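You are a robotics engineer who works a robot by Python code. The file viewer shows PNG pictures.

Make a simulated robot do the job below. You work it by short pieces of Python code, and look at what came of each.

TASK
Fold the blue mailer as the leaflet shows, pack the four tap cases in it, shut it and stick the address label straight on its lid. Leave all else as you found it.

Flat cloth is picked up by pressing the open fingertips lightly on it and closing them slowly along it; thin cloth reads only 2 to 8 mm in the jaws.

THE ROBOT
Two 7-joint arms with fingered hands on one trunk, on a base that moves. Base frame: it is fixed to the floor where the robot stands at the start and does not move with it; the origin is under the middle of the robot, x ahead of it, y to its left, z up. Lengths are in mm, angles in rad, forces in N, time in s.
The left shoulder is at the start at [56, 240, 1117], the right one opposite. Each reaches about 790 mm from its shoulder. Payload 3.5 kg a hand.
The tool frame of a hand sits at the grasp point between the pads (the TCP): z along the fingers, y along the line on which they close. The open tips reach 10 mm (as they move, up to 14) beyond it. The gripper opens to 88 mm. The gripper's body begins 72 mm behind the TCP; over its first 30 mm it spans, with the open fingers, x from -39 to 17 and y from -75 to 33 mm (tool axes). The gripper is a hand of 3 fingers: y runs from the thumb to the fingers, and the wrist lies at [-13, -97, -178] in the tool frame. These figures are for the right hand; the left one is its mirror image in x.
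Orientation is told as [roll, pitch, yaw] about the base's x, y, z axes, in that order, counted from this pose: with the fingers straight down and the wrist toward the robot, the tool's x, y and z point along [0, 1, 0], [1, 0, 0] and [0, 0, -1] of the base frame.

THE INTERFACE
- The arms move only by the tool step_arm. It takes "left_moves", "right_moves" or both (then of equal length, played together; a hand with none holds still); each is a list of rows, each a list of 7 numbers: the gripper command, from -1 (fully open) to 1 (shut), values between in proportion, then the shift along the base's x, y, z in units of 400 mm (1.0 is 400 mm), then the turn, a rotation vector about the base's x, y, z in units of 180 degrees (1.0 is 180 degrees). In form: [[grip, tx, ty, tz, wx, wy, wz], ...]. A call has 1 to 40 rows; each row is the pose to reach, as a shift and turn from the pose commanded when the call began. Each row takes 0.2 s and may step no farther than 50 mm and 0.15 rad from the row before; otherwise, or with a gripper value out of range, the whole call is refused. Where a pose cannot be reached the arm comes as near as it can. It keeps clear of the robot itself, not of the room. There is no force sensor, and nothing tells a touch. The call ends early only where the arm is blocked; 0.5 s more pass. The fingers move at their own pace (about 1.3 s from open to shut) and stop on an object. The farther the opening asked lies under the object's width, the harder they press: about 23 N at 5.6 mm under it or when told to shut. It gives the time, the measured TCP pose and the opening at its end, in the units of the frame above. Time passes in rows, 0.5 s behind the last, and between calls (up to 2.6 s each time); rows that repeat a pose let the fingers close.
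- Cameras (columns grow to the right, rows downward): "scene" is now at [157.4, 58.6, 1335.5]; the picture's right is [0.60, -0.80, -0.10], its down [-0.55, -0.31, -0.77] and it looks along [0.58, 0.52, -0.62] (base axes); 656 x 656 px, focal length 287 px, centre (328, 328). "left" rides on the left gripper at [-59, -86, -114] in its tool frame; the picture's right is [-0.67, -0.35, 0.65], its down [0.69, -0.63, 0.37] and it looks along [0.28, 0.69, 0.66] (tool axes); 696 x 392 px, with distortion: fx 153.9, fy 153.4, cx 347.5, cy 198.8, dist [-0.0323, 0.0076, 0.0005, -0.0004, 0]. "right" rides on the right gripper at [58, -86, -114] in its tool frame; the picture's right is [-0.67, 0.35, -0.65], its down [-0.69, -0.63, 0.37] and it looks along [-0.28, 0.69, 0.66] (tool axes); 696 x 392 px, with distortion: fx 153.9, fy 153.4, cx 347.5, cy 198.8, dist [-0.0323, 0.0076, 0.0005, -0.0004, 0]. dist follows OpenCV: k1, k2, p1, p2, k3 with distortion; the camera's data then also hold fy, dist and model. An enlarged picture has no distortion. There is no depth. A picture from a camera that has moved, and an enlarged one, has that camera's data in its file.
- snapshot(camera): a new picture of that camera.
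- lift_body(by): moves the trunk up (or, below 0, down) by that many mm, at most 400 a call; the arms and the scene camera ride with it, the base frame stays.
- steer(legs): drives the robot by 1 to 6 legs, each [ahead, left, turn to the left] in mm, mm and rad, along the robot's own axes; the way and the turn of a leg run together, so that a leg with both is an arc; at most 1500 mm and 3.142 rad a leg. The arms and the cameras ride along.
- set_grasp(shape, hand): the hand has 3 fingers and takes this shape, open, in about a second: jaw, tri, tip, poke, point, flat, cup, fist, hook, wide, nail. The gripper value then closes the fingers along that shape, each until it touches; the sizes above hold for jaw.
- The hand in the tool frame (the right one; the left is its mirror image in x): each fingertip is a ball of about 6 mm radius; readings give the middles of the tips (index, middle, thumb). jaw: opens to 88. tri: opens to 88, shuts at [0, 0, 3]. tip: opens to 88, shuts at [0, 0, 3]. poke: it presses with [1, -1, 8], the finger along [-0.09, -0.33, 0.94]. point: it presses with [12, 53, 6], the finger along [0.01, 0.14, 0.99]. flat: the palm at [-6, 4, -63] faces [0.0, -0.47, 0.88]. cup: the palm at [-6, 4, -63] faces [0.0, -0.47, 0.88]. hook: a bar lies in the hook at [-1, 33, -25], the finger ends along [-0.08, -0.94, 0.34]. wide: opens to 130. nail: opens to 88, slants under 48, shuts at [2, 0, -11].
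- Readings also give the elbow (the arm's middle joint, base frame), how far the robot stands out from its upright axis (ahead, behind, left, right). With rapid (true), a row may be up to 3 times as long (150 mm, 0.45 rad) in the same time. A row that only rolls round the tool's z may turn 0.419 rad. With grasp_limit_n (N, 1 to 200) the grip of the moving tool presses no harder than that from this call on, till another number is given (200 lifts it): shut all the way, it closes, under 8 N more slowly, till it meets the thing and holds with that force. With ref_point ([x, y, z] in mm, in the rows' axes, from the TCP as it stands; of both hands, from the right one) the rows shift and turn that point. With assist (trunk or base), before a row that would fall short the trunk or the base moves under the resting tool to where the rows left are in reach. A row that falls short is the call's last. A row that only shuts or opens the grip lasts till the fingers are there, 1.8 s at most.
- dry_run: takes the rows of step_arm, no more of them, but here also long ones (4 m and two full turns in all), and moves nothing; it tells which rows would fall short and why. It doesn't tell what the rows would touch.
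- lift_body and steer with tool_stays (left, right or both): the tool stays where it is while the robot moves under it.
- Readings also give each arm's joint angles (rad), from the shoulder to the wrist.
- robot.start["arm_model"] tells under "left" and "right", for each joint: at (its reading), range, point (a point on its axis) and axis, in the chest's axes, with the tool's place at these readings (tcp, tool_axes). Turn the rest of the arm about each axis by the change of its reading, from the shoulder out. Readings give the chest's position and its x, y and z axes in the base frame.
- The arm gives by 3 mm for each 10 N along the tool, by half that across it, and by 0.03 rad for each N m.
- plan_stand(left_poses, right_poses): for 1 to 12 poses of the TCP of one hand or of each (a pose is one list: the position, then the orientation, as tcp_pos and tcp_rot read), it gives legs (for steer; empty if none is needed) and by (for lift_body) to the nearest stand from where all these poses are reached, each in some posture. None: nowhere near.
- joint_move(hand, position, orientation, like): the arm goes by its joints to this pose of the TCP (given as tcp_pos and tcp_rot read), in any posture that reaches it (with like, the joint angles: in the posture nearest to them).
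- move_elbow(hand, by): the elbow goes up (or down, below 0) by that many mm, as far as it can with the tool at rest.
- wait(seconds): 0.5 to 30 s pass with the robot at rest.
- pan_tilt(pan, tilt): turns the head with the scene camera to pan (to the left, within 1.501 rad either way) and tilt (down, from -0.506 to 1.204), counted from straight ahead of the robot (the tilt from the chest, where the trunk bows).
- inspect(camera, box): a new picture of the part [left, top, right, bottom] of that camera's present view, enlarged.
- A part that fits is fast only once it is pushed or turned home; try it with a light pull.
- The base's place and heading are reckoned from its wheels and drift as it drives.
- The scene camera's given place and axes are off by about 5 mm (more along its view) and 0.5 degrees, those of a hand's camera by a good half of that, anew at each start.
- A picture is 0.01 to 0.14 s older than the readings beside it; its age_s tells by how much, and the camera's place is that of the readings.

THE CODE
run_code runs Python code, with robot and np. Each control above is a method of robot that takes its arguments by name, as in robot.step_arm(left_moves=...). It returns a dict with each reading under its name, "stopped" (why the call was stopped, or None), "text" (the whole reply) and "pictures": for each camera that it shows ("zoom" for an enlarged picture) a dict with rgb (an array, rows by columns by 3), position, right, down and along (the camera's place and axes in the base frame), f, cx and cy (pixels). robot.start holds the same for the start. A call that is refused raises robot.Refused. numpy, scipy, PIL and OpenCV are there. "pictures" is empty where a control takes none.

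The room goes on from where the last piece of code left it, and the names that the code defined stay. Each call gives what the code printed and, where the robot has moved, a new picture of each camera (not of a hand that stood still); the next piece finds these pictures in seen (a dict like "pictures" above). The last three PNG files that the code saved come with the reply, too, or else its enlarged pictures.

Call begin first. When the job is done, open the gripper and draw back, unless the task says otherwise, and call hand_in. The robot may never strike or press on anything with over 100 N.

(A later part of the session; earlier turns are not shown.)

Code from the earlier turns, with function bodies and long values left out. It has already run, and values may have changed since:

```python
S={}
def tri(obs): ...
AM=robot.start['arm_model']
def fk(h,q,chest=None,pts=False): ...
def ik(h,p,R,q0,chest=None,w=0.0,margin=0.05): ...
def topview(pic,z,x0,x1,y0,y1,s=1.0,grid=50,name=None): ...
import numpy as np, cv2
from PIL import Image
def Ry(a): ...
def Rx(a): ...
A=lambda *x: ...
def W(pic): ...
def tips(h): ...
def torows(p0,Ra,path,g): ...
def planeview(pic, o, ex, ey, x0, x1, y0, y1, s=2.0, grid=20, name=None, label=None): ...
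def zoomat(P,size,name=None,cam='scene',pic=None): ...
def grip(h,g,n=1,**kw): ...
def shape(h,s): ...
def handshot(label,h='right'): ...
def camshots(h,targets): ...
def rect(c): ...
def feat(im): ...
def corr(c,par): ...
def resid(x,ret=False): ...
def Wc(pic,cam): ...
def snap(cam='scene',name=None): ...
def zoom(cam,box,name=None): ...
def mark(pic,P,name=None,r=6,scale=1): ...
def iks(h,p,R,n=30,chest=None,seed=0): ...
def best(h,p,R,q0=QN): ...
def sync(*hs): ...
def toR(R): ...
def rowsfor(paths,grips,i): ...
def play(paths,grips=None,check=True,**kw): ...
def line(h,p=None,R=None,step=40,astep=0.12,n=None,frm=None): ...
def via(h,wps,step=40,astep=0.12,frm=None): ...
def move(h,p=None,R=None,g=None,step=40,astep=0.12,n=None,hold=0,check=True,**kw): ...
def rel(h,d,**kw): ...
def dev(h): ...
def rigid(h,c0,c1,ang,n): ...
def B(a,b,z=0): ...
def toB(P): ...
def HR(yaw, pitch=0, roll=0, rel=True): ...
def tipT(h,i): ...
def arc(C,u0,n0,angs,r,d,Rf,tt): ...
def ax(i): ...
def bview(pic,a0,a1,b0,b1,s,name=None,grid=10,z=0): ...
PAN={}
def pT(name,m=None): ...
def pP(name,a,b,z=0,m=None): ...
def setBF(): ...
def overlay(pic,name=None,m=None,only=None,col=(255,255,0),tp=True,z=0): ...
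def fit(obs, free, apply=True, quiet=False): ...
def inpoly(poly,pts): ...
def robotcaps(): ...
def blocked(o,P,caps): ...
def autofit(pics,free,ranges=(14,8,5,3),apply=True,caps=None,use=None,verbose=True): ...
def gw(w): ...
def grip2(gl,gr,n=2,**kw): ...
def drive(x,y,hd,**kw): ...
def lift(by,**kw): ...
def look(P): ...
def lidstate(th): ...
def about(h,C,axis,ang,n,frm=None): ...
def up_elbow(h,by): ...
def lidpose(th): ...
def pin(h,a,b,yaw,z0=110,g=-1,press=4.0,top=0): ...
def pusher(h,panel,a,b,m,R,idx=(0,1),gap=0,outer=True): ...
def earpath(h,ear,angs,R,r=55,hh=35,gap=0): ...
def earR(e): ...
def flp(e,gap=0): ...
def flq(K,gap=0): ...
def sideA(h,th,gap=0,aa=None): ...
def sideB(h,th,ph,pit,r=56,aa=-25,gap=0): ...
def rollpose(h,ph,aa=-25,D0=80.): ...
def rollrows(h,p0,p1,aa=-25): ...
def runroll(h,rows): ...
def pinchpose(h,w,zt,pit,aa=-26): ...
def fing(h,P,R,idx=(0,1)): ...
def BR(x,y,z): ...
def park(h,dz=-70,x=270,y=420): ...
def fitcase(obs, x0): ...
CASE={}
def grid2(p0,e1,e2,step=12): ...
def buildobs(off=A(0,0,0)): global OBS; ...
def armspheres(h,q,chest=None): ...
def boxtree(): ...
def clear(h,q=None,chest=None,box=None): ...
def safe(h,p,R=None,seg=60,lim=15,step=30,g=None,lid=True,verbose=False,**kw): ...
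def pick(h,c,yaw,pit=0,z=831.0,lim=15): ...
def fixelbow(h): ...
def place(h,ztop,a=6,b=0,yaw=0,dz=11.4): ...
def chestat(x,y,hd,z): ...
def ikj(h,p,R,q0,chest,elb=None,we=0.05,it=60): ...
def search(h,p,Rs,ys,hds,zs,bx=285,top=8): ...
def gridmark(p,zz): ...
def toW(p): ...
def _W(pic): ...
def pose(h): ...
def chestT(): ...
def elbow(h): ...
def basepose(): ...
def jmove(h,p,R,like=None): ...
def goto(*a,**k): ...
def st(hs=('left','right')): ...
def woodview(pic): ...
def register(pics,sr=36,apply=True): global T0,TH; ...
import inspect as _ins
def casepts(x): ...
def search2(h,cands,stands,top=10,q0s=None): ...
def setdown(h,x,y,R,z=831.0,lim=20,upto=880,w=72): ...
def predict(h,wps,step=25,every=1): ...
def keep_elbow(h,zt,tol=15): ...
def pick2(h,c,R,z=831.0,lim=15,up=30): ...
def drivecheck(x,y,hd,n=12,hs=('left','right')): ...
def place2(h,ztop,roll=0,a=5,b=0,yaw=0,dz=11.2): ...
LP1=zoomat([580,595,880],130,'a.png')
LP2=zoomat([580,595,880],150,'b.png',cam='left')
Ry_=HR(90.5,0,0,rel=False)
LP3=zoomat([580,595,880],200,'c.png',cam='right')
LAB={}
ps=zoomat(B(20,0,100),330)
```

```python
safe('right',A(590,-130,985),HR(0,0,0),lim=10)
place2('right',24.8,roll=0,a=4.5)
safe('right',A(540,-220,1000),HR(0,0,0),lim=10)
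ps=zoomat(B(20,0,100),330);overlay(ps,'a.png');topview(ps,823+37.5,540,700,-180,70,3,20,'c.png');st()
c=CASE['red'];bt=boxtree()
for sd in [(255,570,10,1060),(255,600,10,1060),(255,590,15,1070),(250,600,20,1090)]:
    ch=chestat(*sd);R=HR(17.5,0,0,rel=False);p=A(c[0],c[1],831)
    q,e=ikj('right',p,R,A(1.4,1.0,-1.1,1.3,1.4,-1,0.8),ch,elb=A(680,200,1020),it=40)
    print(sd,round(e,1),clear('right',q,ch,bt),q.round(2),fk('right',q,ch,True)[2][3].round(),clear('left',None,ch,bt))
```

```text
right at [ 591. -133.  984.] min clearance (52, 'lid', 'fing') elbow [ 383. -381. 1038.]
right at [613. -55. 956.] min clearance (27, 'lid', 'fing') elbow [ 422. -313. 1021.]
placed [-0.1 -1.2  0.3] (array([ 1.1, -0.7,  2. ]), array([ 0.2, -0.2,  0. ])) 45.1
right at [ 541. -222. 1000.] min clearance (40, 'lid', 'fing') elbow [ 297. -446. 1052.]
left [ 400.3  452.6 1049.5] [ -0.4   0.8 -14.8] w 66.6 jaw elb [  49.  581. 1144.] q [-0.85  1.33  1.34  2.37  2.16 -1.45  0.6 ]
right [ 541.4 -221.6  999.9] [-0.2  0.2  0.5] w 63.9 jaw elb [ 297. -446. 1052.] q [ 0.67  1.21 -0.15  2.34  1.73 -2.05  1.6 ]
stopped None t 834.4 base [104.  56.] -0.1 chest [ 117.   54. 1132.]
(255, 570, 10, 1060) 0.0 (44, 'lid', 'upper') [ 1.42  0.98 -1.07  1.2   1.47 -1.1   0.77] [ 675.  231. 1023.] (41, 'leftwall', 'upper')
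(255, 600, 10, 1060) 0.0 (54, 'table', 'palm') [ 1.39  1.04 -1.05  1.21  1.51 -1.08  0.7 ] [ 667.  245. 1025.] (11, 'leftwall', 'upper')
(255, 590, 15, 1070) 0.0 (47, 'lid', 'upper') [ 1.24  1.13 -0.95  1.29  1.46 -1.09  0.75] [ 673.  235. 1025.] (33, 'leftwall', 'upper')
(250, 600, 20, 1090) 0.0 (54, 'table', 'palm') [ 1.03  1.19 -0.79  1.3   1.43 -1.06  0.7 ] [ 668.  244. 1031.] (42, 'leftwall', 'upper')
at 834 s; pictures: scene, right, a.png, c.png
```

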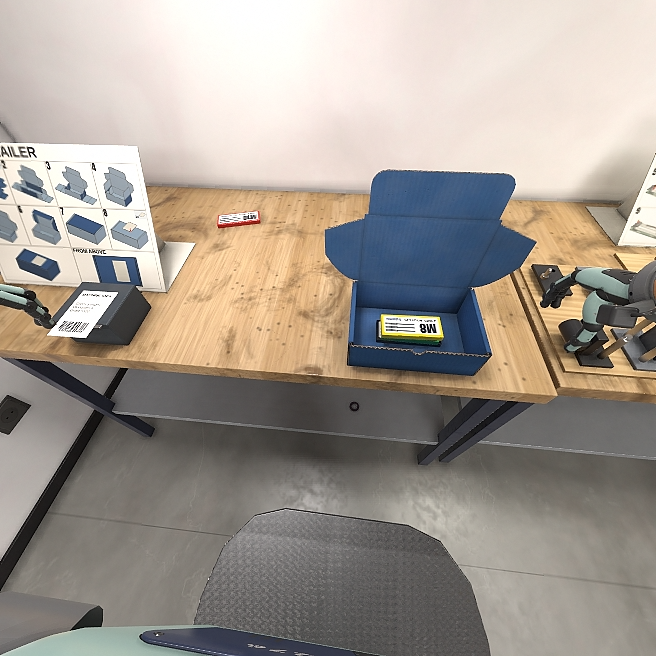

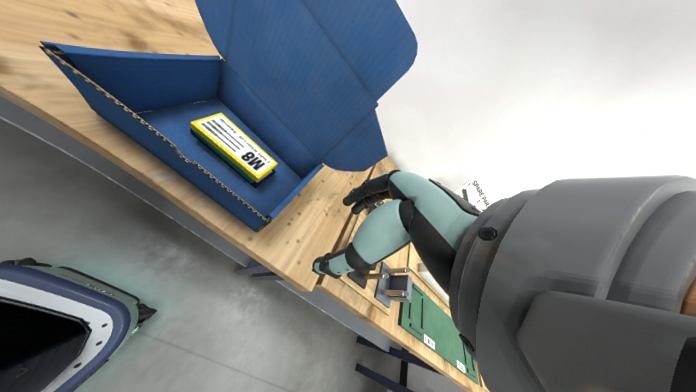

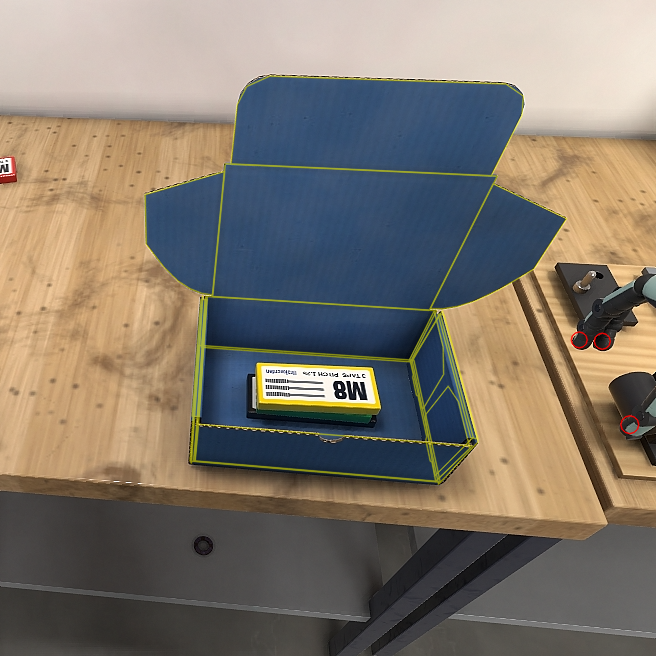

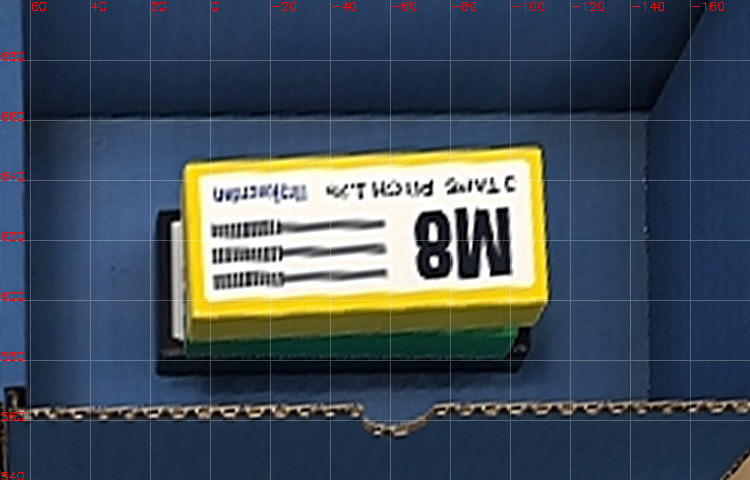

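```python
keep_elbow('left',960)
st()
drivecheck(110,560,0,25)
drive(110,560,0)
drivecheck(245,585,15,25)
drive(245,585,15);look(A(900,400,830))
register([zoomat([900,300,820],300),snap('right')]);st()
z=zoomat([1004,430,825],150);topview(z,832.5,920,1100,330,530,3,20,'a.png')
```

```text
left elbow [198. 554. 973.] None (array([ 1.3, -3. ,  1.4]), array([ 0.2, -0.1, -0.1]))
   elbow [198. 554. 973.] (193, 'dispenser', 'fing') [ 0.19  0.96  0.96  2.4   2.8  -2.84  1.52]
left [ 399.7  452.4 1049.6] [ -0.3   0.5 -14.8] w 66.6 jaw elb [198. 554. 973.] q [ 0.19  0.96  0.96  2.4   2.8  -2.84  1.52]
right [ 541.4 -221.8  999.9] [-0.2  0.2  0.5] w 63.9 jaw elb [ 297. -444. 1050.] q [ 0.67  1.2  -0.14  2.34  1.73 -2.06  1.61]
stopped None t 836.0 base [104.  56.] -0.1 chest [ 119.   54. 1133.]
[('left', (66, 'leftwall', 'upper', np.float64(1.0))), ('right', (84, 'lid', 'fing', np.float64(0.71)))]
base [105. 561.] -0.2
[('left', (33, 'leftwall', 'upper', np.float64(0.96))), ('right', (59, 'leaflet', 'fing', np.float64(1.0)))]
base [247. 588.] 14.7
register: n 168 inliers 135 shift [0.4 2.6] at [922. 273.] rot deg 0.24
left [ 430.4 1047.7 1050.2] [-0.3  0.7  0.2] w 66.6 jaw elb [ 207. 1094.  974.] q [ 0.18  0.96  0.96  2.4   2.8  -2.83  1.51]
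right [742.4 434.2 998.7] [-0.2  0.1 15.5] w 63.9 jaw elb [ 565.  150. 1049.] q [ 0.67  1.2  -0.14  2.34  1.73 -2.06  1.61]
stopped None t 842.5 base [246. 588.] 15.0 chest [ 263.  590. 1133.]
at 843 s; pictures: scene, right, left, a.png
```

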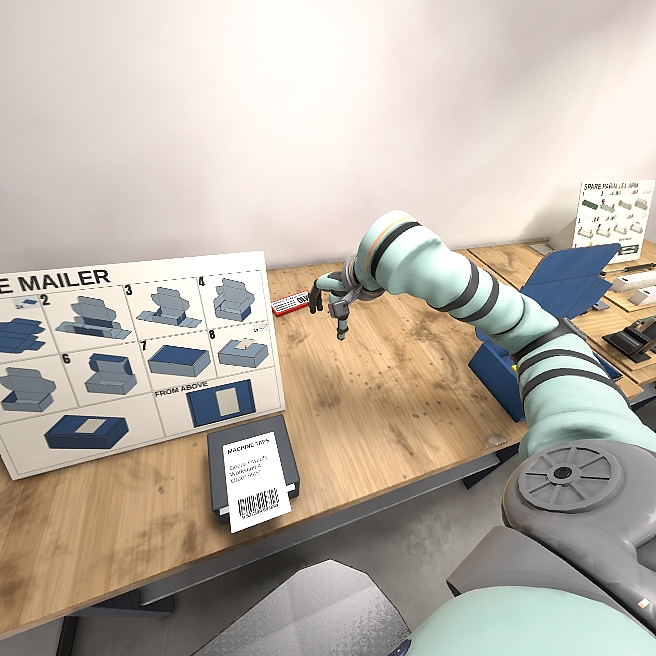

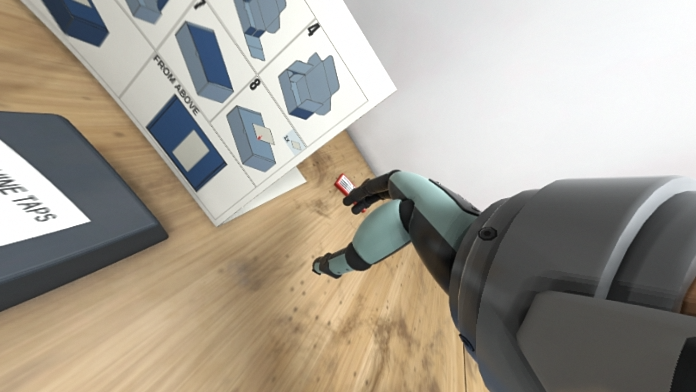

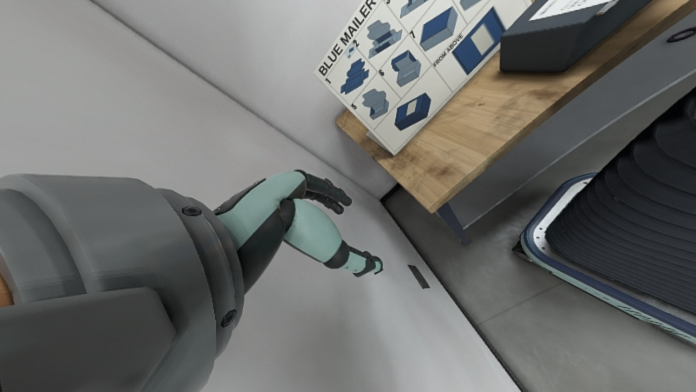

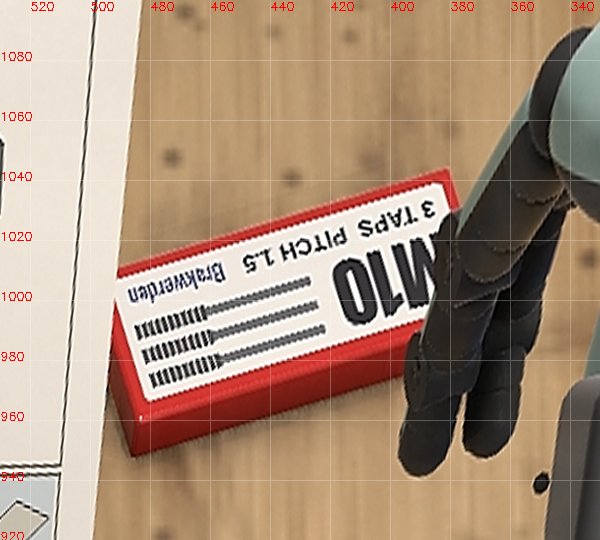

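```python
CASE['red'][:3]=(1003,431.5,107.3)
Rr=HR(17.3,-3,0,rel=False)
predict('right',[(A(880,400,950),Rr),(A(1003,431.5,880),Rr),(A(1003,431.5,831),Rr)])
safe('right',A(880,400,950),Rr,lim=25)
safe('right',A(1003,431.5,880),Rr,lim=25)
pick2('right',CASE['red'],Rr,lim=20,z=831.5)
safe('right',A(880,370,950),Rr,lim=25)
safe('right',A(745,370,1000),HR(15,-3,0,rel=False),lim=25);st()
drivecheck(110,560,0,25)
```

```text
[880. 400. 950.] worst (63, 'leaflet', 'fing') end (74, 'lid', 'fore') err 0.0 [ 0.68  0.94 -0.11  1.8   1.35 -1.75  0.94] [581. 199. 992.] margin 0.71
[1003.  432.  880.] worst (54, 'leaflet', 'cam') end (79, 'leaflet', 'cam') err 0.0 [ 0.99  0.69 -0.25  1.07  1.07 -1.33  0.49] [ 638.  295. 1002.] margin 1.04
[1003.  432.  831.] worst (55, 'table', 'palm') end (55, 'table', 'palm') err 0.0 [ 0.95  0.65 -0.28  0.99  1.01 -1.18  0.41] [632. 301. 986.] margin 0.95
right at [879. 400. 951.] min clearance (73, 'leaflet', 'palm') elbow [578. 201. 989.]
right at [1005.  431.  880.] min clearance (57, 'leaflet', 'cam') elbow [ 636.  297. 1000.]
right at [1002.  432.  854.] min clearance (79, 'table', 'palm') elbow [631. 298. 989.]
down [-0.2  0.3 -1. ] (array([-0.4, -0.4,  0.8]), array([-0.3, -0.3,  0.4])) [830.1 831.3 827.3]
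width 46.2 (array([-0.5, -0.4,  1.2]), array([-0.3, -0.1,  0.4])) [[1029.  444.  832.]
 [1034.  431.  832.]
 [ 974.  421.  828.]]
width 46.0
right at [880. 369. 949.] min clearance (65, 'lid', 'fore') elbow [565. 186. 991.]
right at [745. 370. 999.] min clearance (75, 'lid', 'fore') elbow [ 508.  114. 1038.]
left [ 429.2 1047.1 1050.2] [-0.3  0.7  0.3] w 66.6 jaw elb [ 209. 1090.  974.] q [ 0.18  0.96  0.96  2.4   2.79 -2.84  1.51]
right [744.9 370.3 998.6] [ 0.1 -3.2 15.4] w 46.0 jaw elb [ 508.  114. 1038.] q [ 0.32  1.23  0.21  2.34  1.66 -1.88  1.32]
stopped None t 860.4 base [246. 588.] 15.0 chest [ 263.  590. 1135.]
[('left', (31, 'leftwall', 'upper', np.float64(0.0))), ('right', (112, 'lid', 'fore', np.float64(0.0)))]
at 860 s; pictures: scene, right
```

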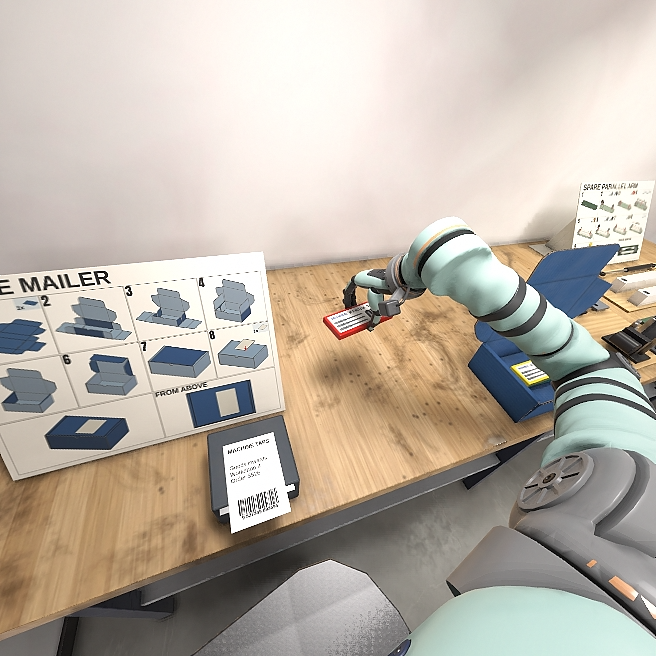

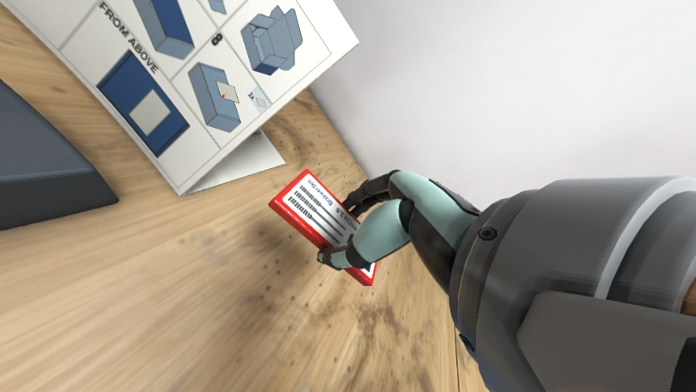

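```python
def heldpts(h,c,Rpick,zp):
    p,R=pose(h);P0=A(c[0],c[1],zp)
    return [p+R@Rpick.T@(q-P0) for q in casepts(c)]
z3=zoomat(pose('right')[0],240,cam='right');mark(z3,heldpts('right',CASE['red'],Rr,832.3),'a.png',3)
zoom('scene',[70,330,210,410],'b.png');zoom('scene',[150,315,290,435],'c.png');print(tips('right').round(1))
```

```text
[[771.6 382.7 997.5]
 [775.9 369.1 997.7]
 [715.7 362.1 994.1]]
at 860 s; pictures: a.png, b.png, c.png
```

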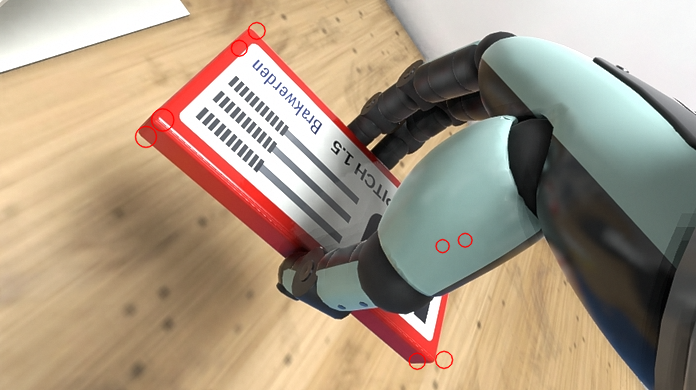

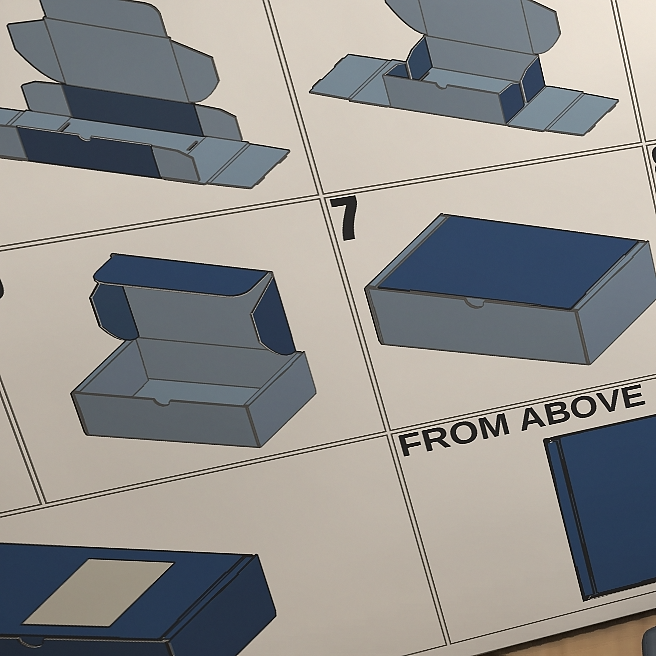

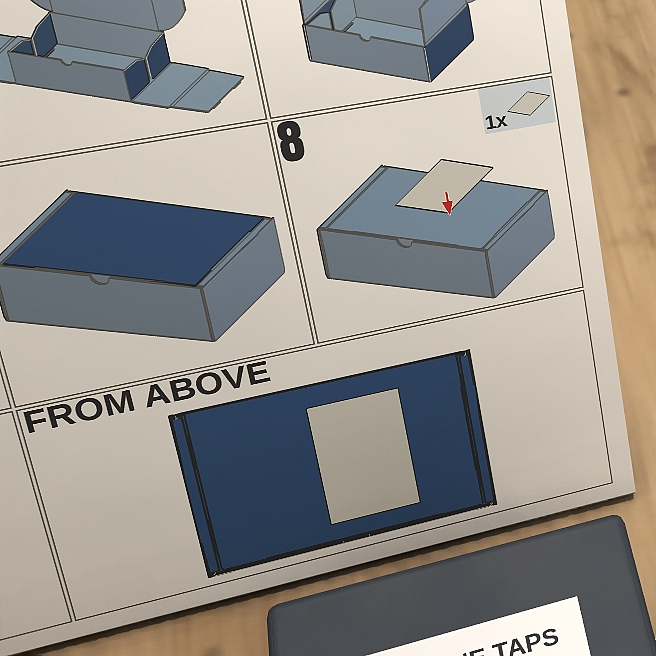

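```python
zf=zoom('scene',[180,378,264,446],None);Image.fromarray(zf['rgb']).resize((zf['rgb'].shape[1]*3//2,zf['rgb'].shape[0]*3//2),Image.LANCZOS).save('a.png');print(zf['rgb'].shape)
zg=zoom('scene',[35,395,140,470],None);Image.fromarray(zg['rgb']).resize((zg['rgb'].shape[1]*3//2,zg['rgb'].shape[0]*3//2),Image.LANCZOS).save('b.png');print(zg['rgb'].shape)
zh=zoom('right',[75,35,235,175],'c.png')
```

```text
(656, 656, 3)
(656, 656, 3)
at 860 s; pictures: a.png, b.png, c.png
```

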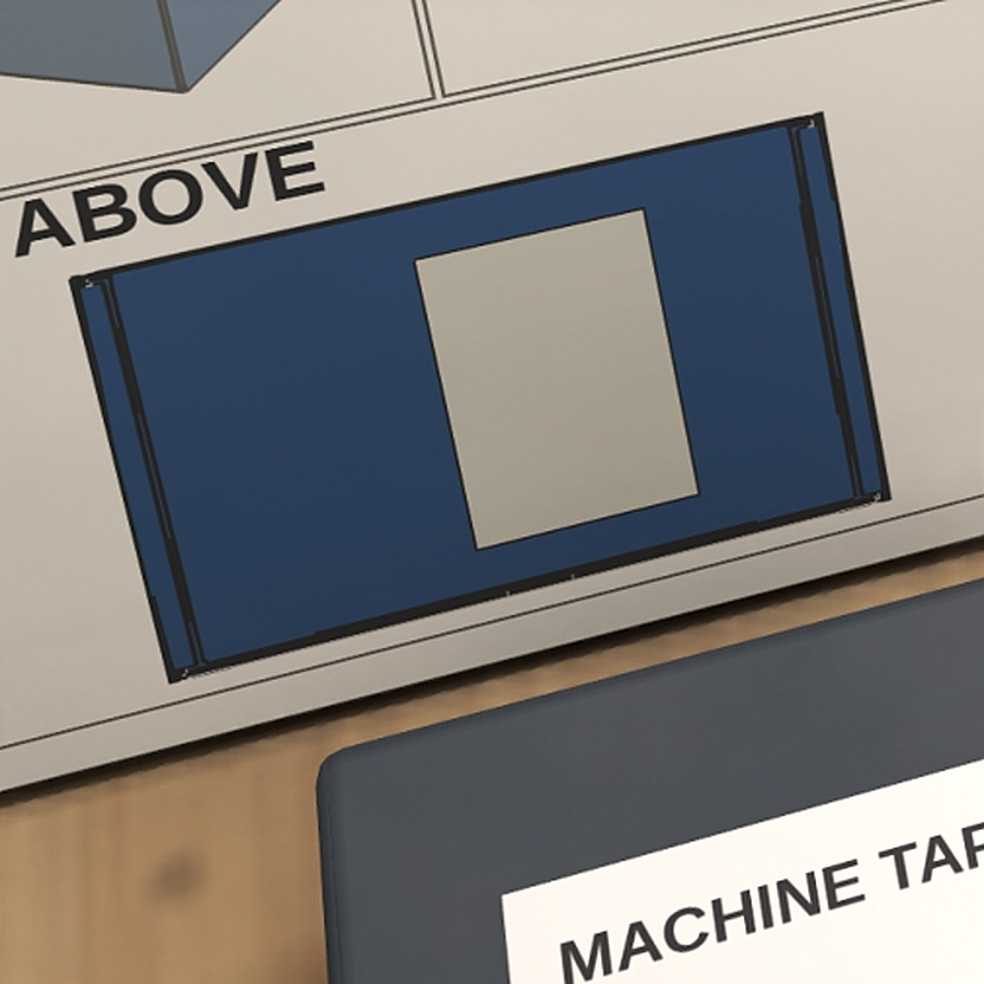

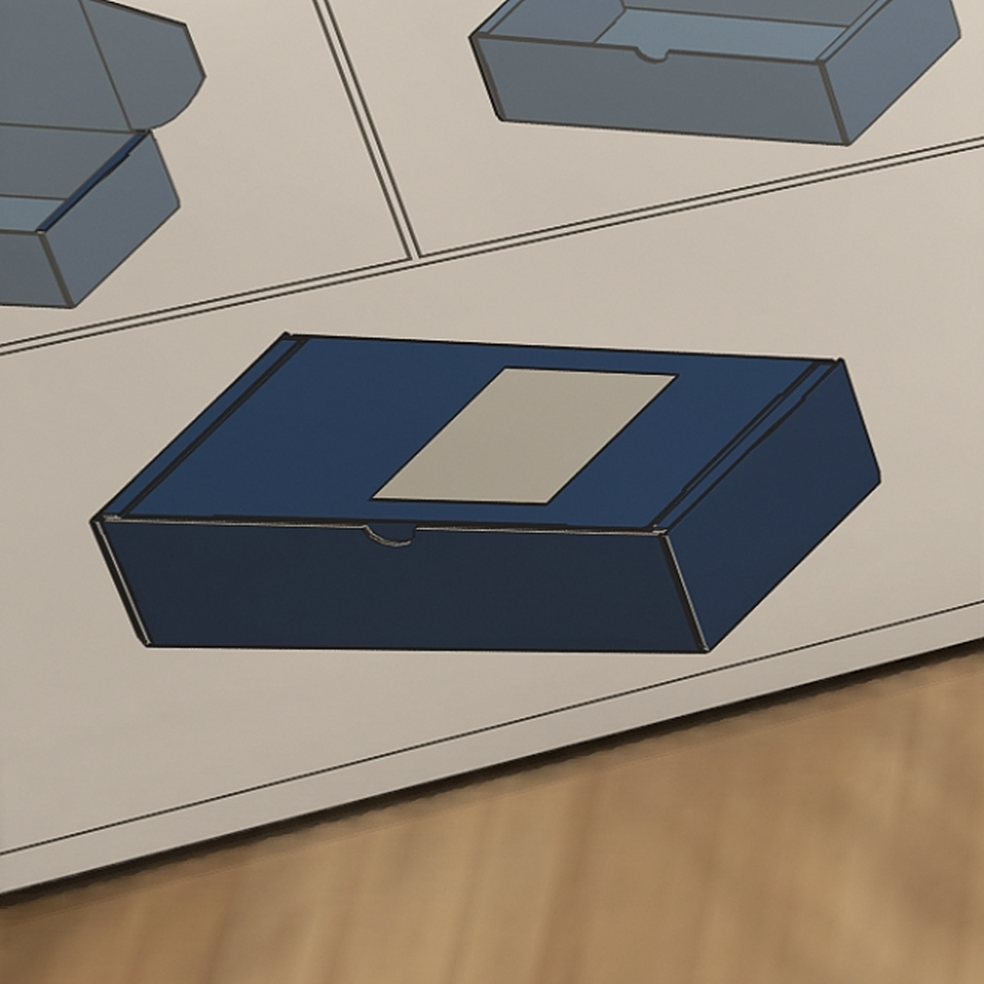

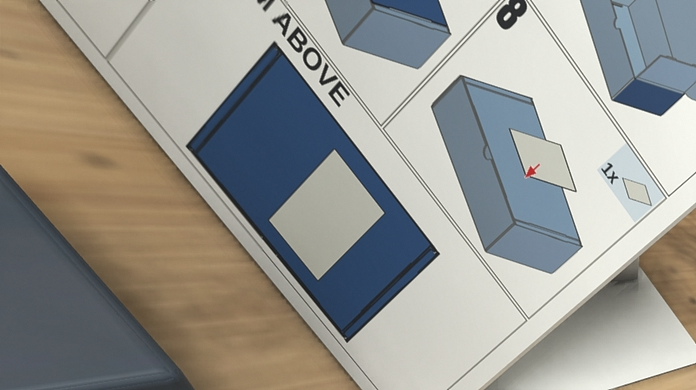

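```python
Hh=cv2.getPerspectiveTransform(np.float32([(72,280),(821,114),(888,498),(172,681)]),np.float32([(79.3,124),(79.3,-124),(-79.3,-124),(-79.3,124)]))
Lp=cv2.perspectiveTransform(np.float32([[(415,261),(644,208),(699,493),(477,549),(508,594),(573,578)]]),Hh)[0];print(Lp.round(1),Lp[:4].mean(0))
Hh=cv2.getPerspectiveTransform(np.float32([(286,334),(842,360),(665,533),(93,521)]),np.float32([(79.3,124),(79.3,-124),(-79.3,-124),(-79.3,124)]))
Lp2=cv2.perspectiveTransform(np.float32([[(504,368),(678,376),(549,504),(372,498)]]),Hh)[0];print(Lp2.round(1),Lp2.mean(0))
drive(110,545,0);print(S['right_width'])
drivecheck(100,60,0,25)
drive(100,60,0);look(A(650,100,830))
register([zoomat([800,300,820],300),zoomat([600,200,820],300),zoomat([950,100,820],300)])
ps=zoomat(B(20,0,100),330)
autofit([ps],['x','y','yaw']);overlay(ps,'a.png');st()
```

```text
[[ 58.1  18.1]
 [ 58.5 -59.1]
 [-57.9 -59.1]
 [-58.   18.1]
 [-78.9  11.2]
 [-79.1 -11.3]] [  0.19943047 -20.519032  ]
[[ 59.3  21.1]
 [ 59.  -57.5]
 [-56.  -58.4]
 [-54.6  20.4]] [  1.9313078 -18.612425 ]
base [111. 539.] -0.0
45.9
[('left', (88, 'leftwall', 'upper', np.float64(0.0))), ('right', (98, 'lid', 'fing', np.float64(0.12)))]
base [92. 59.] 0.0
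register: n 622 inliers 599 shift [-0.7  3.5] at [964. 390.] rot deg 0.12
{'x': 620.7, 'y': -51.7, 'yaw': 0.5} n 151 med 0.24 inl {'F': 28, 'eFR': 2, 'fL': 27, 'fR': 27, 'iR': 5, 'lid': 3, 'sR': 10, 'tuck': 44}
left [ 396.3  461.4 1050.9] [ -0.4   0.7 -14.7] w 66.6 jaw elb [191. 559. 974.] q [ 0.18  0.96  0.96  2.4   2.79 -2.84  1.51]
right [ 525.  -274.2  998.9] [-0.1 -3.2  0.6] w 44.1 jaw elb [ 230. -460. 1037.] q [ 0.32  1.23  0.21  2.34  1.66 -1.88  1.32]
stopped None t 866.8 base [92. 61.] 0.1 chest [ 116.   61. 1134.]
at 867 s; pictures: scene, right, left, a.png
```

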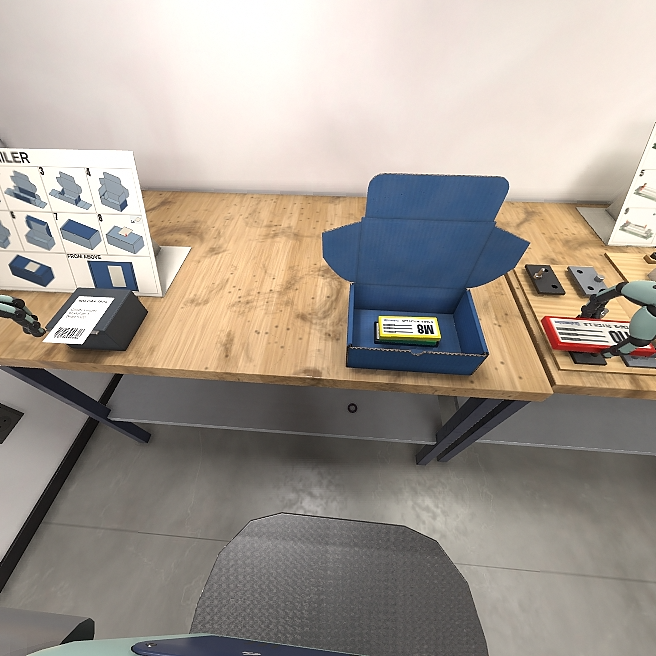

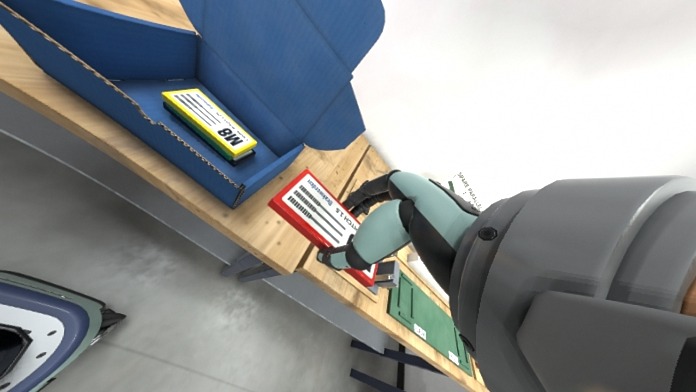

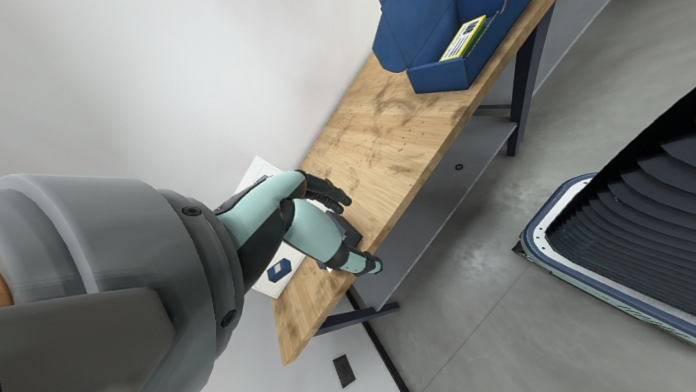

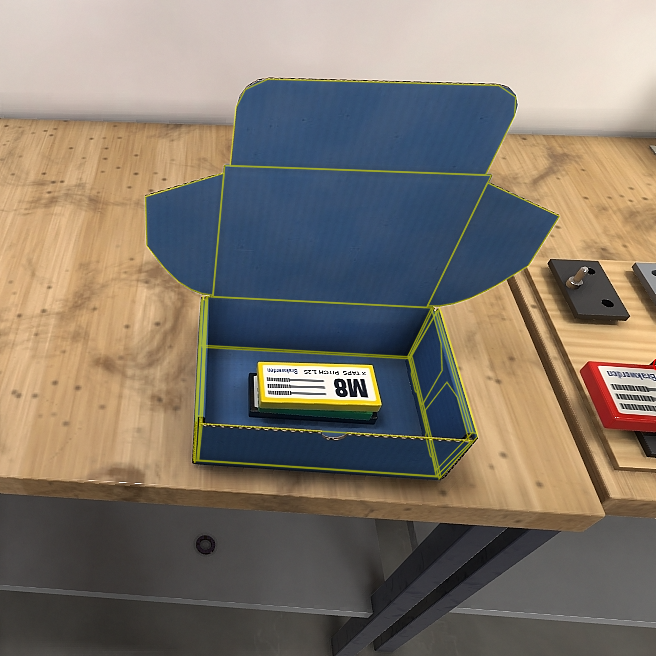

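```python
R=HR(0,-3,0);h='right'
safe(h,A(590,-130,975),R,lim=10,step=25,seg=200)
safe(h,B(-3,0,125),R,lim=5,step=25,seg=200)
move(h,B(4,0,37.3+13+12),R,step=12);sync(h);print(S['right_width'],tips(h).round(1))
z3=zoomat(pose('right')[0],240,cam='right');mark(z3,heldpts('right',CASE['red'],Rr,832.3),'a.png',3)
```

```text
right at [ 590. -130.  974.] min clearance (54, 'lid', 'fing') elbow [ 368. -382. 1031.]
right at [619. -53. 947.] min clearance (25, 'lid', 'fing') elbow [ 411. -314. 1009.]
44.7 [[653.2 -46.4 881.2]
 [653.4 -62.8 883. ]
 [593.8 -52.2 879.7]]
at 872 s; pictures: scene, right, a.png
```

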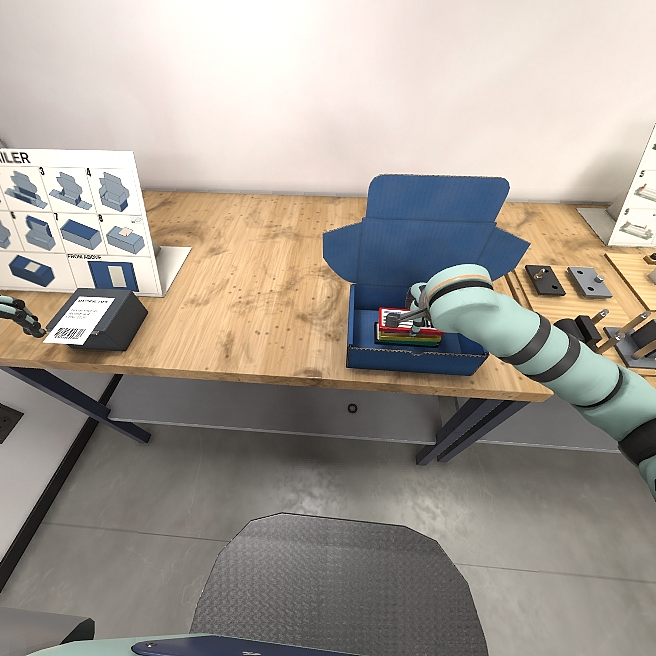

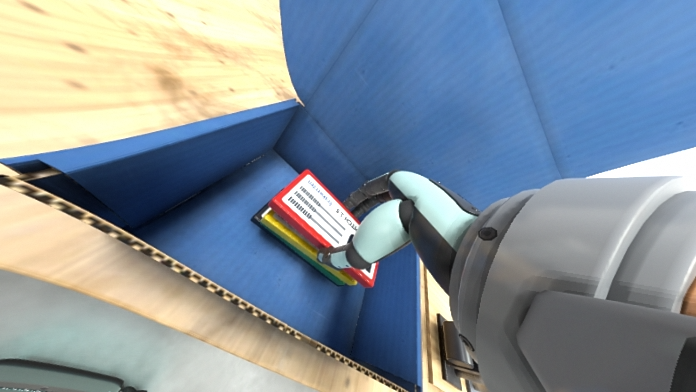

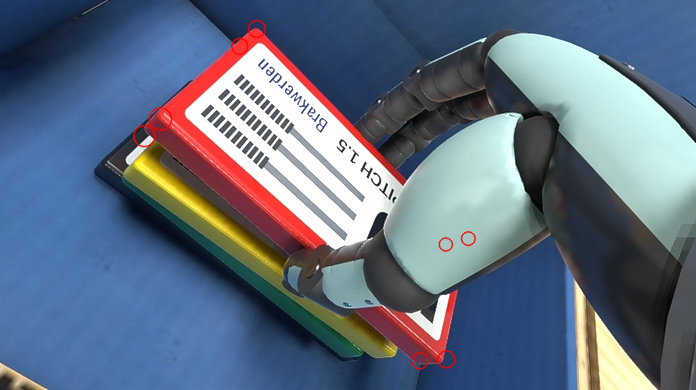

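```python
move(h,B(4,0,37.3+12.3+4),R,step=5,check=False);d0=dev(h)[0]
move(h,B(4,0,37.3+12.0)-d0,R,step=3,check=False);print('placed',d0,dev(h),S[h+'_width'])
grip(h,gw(64),3,grasp_limit_n=200)
move(h,B(1,0,125),R,step=15)
safe('right',A(520,-250,1000),HR(0,0,0),lim=10)
ps=zoomat(B(20,0,100),330);autofit([ps],['x','y','yaw','F','K','lid','fL','fR','tuck']);overlay(ps,'a.png');topview(ps,823+50,540,700,-180,70,3,20,'c.png');st()
for k,v in PAN.items(): print(k,v[0],np.round(v[1],1),np.round(v[2],1),np.round(v[3],1).tolist())
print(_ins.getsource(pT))
```

```text
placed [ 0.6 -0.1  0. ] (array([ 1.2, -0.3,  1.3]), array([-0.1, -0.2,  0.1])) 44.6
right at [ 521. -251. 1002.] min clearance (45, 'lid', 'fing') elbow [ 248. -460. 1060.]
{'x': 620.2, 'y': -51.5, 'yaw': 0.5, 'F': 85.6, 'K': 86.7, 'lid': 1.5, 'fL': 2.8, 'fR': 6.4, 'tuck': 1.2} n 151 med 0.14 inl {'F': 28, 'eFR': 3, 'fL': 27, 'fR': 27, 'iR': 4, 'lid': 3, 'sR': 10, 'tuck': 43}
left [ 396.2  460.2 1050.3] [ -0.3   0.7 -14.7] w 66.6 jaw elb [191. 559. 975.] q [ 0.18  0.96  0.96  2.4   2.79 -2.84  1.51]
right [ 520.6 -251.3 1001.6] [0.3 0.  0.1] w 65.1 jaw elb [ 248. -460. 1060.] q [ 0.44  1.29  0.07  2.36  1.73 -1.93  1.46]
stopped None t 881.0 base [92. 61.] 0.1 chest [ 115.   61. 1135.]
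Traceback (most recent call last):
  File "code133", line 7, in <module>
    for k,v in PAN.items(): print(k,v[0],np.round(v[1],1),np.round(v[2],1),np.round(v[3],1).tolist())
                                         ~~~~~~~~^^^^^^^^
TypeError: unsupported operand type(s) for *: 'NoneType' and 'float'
at 881 s; pictures: scene, right, a.png, c.png
```

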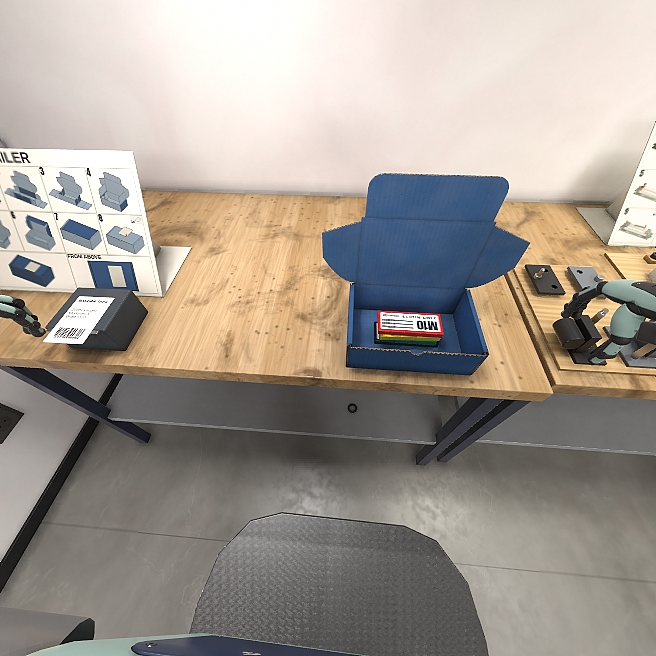

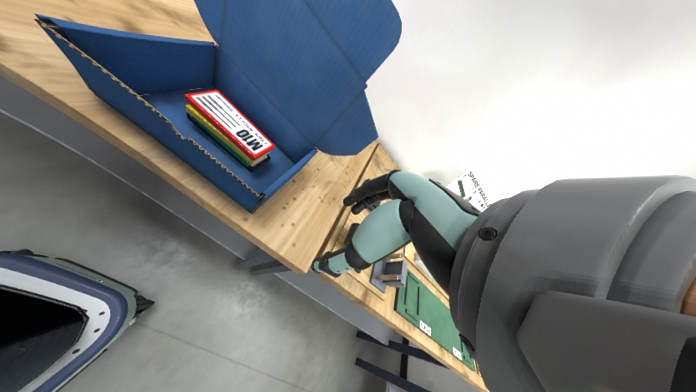

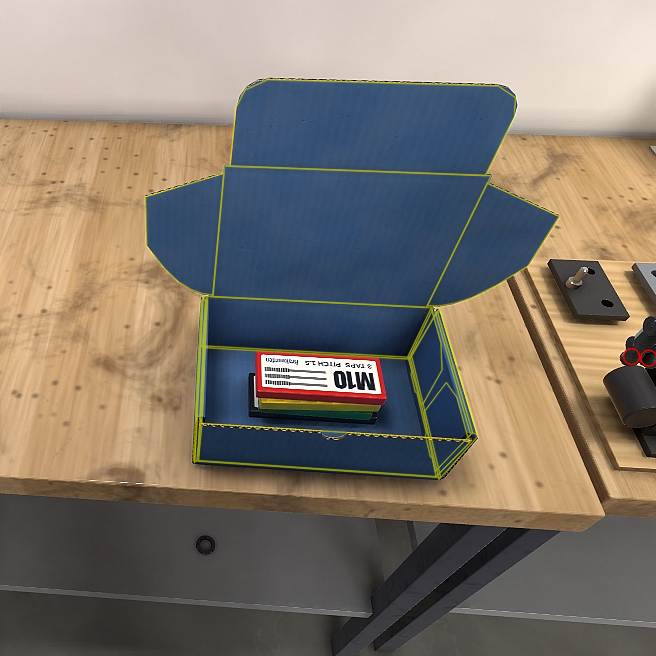

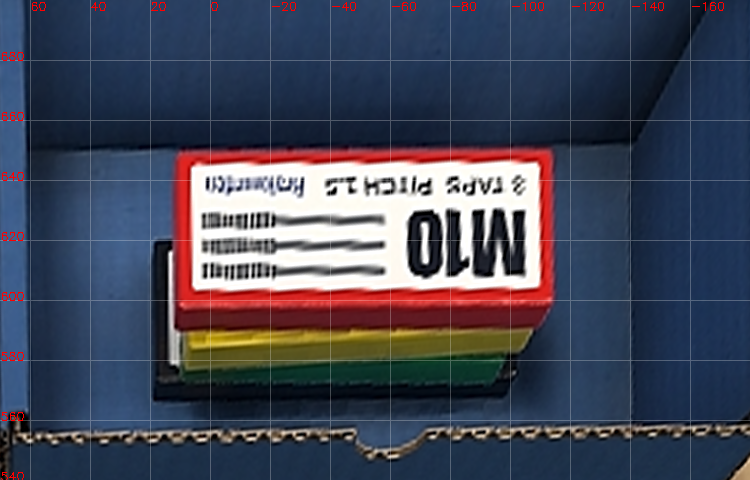

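```python
for k,v in PAN.items():
    if k in('K','lid','fL','tuck','F','sL','iL','tL'): print(k,[np.round(x,1).tolist() if isinstance(x,(np.ndarray,list,tuple)) else x for x in v])
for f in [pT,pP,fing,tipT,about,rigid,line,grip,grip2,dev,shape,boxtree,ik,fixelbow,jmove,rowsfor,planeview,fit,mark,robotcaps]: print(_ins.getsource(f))
print(np.array(AM['left']['range']),np.array(AM['right']['range']))
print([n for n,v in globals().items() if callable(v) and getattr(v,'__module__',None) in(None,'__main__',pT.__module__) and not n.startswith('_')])
```

```text
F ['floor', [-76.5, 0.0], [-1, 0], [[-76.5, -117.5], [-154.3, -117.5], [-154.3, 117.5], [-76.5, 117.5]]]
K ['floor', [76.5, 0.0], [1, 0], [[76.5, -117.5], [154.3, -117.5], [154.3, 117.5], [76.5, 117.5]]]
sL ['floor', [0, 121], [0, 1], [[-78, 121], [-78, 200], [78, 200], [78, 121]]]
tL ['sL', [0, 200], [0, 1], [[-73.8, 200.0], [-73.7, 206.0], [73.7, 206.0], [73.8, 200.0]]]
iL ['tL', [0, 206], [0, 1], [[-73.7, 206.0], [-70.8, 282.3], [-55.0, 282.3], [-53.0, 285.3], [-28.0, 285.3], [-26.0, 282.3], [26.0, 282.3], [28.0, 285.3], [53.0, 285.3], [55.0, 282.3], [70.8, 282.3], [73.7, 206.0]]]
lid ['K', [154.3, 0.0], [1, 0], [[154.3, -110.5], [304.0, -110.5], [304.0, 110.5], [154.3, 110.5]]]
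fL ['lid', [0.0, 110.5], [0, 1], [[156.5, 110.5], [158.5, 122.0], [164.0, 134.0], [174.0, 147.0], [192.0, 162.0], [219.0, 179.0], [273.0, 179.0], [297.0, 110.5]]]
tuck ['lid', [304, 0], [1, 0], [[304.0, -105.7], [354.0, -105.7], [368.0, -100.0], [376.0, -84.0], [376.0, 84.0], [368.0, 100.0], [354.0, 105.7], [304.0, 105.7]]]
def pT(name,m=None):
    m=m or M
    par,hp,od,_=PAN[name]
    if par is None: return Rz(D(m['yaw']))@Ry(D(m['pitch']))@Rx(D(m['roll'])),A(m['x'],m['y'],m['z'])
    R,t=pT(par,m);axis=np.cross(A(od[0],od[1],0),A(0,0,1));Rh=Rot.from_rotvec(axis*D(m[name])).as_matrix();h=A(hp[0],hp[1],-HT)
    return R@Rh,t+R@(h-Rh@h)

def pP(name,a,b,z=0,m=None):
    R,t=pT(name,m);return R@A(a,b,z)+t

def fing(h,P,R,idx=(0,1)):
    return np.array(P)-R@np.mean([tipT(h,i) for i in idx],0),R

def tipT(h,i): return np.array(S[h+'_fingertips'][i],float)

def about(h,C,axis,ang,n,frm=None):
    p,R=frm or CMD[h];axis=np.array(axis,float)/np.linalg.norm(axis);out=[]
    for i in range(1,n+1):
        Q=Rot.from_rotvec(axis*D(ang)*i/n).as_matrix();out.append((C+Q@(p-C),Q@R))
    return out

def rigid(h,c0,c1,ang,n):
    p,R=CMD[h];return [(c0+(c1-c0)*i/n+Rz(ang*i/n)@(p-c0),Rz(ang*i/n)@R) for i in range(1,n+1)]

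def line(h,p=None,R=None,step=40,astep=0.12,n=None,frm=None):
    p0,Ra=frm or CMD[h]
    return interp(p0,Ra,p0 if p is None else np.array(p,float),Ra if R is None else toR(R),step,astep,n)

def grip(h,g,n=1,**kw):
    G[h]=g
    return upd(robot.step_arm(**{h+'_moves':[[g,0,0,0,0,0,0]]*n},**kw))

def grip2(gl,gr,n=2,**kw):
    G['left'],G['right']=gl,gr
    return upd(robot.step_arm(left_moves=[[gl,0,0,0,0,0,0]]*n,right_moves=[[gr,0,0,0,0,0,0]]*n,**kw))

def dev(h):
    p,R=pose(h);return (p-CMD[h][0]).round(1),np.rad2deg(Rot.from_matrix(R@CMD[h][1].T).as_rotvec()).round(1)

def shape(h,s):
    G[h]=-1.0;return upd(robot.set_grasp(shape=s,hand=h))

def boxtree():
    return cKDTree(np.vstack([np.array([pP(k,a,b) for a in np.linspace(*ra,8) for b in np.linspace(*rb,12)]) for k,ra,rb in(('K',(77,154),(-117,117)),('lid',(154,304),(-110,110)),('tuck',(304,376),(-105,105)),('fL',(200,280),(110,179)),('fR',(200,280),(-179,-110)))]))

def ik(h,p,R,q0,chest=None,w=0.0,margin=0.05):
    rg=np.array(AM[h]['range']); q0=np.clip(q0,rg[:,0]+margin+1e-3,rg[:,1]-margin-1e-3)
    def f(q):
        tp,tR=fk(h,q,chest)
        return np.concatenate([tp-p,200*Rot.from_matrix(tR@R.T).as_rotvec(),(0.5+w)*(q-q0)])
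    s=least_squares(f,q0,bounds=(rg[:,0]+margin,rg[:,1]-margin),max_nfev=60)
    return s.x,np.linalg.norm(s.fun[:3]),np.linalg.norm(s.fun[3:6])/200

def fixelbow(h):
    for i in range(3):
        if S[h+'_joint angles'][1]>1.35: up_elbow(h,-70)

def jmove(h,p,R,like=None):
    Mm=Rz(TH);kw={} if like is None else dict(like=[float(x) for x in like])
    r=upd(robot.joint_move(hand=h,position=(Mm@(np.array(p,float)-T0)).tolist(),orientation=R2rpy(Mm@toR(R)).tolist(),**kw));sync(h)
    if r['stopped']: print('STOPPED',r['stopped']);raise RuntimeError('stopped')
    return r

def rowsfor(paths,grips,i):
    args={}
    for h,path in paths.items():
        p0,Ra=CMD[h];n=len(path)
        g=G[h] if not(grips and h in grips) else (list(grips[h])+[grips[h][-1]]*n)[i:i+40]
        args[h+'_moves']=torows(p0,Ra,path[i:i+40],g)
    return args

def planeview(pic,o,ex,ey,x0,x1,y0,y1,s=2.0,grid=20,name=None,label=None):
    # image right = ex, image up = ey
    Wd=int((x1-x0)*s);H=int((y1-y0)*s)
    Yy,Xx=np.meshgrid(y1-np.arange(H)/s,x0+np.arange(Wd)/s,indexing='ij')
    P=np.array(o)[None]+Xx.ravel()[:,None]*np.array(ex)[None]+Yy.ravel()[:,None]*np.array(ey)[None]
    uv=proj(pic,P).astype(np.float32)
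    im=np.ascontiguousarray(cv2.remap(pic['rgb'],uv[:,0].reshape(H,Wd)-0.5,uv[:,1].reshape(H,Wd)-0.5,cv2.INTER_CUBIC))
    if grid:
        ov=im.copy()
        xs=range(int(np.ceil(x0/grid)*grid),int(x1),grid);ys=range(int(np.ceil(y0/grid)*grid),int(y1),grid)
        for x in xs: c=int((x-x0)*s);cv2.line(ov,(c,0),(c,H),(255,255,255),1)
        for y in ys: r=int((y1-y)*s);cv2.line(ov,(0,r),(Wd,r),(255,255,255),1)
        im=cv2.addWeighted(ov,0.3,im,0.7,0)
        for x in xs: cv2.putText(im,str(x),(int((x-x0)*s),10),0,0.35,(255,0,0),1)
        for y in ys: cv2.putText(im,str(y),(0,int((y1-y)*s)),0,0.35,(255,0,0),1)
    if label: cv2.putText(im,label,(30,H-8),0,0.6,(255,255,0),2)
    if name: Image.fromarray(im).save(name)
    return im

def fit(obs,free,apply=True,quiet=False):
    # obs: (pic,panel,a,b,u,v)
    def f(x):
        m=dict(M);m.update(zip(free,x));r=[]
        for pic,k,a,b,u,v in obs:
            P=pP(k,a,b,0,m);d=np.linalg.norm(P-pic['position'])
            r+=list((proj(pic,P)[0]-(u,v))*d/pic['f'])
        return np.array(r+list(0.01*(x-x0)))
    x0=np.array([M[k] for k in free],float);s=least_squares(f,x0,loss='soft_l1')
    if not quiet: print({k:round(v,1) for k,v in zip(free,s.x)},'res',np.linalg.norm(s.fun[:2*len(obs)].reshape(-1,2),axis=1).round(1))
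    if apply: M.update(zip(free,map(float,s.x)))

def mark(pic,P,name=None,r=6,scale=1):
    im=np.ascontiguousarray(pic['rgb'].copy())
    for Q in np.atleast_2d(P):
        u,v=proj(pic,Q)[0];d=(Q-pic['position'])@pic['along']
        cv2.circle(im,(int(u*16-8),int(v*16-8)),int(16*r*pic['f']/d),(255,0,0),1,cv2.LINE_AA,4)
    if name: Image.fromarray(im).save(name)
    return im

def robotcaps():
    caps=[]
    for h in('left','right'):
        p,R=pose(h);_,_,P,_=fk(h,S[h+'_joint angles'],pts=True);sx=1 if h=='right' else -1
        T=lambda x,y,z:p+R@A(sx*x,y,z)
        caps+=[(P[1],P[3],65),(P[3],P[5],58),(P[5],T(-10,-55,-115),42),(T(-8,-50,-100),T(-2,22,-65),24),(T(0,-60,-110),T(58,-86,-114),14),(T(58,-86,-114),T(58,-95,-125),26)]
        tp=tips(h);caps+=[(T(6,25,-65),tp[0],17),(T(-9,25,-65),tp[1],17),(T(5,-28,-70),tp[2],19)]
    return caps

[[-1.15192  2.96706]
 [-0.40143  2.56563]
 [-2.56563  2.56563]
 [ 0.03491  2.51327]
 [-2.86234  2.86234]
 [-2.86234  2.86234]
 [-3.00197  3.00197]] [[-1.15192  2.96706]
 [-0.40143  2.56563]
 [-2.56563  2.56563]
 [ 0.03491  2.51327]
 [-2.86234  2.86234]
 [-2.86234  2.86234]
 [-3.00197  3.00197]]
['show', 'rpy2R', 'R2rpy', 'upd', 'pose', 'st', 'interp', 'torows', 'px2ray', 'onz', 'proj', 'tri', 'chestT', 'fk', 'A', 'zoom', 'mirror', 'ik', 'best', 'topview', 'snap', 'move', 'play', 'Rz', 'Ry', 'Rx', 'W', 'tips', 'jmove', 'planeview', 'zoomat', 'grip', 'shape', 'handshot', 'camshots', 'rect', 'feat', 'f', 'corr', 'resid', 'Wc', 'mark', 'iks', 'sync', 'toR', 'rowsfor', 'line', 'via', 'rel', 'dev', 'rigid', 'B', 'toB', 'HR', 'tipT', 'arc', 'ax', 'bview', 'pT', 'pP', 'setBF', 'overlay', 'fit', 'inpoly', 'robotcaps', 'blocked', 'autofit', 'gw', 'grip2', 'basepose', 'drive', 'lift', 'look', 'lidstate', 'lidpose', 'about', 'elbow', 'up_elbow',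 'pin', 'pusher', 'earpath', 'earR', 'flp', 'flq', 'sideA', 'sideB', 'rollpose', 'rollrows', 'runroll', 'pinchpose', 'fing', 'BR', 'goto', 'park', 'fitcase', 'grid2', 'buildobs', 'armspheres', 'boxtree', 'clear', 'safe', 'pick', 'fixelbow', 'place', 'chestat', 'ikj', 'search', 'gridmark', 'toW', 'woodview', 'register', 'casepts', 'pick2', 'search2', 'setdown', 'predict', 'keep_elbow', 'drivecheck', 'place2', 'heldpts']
at 881 s; pictures: none, as the robot has not moved
```

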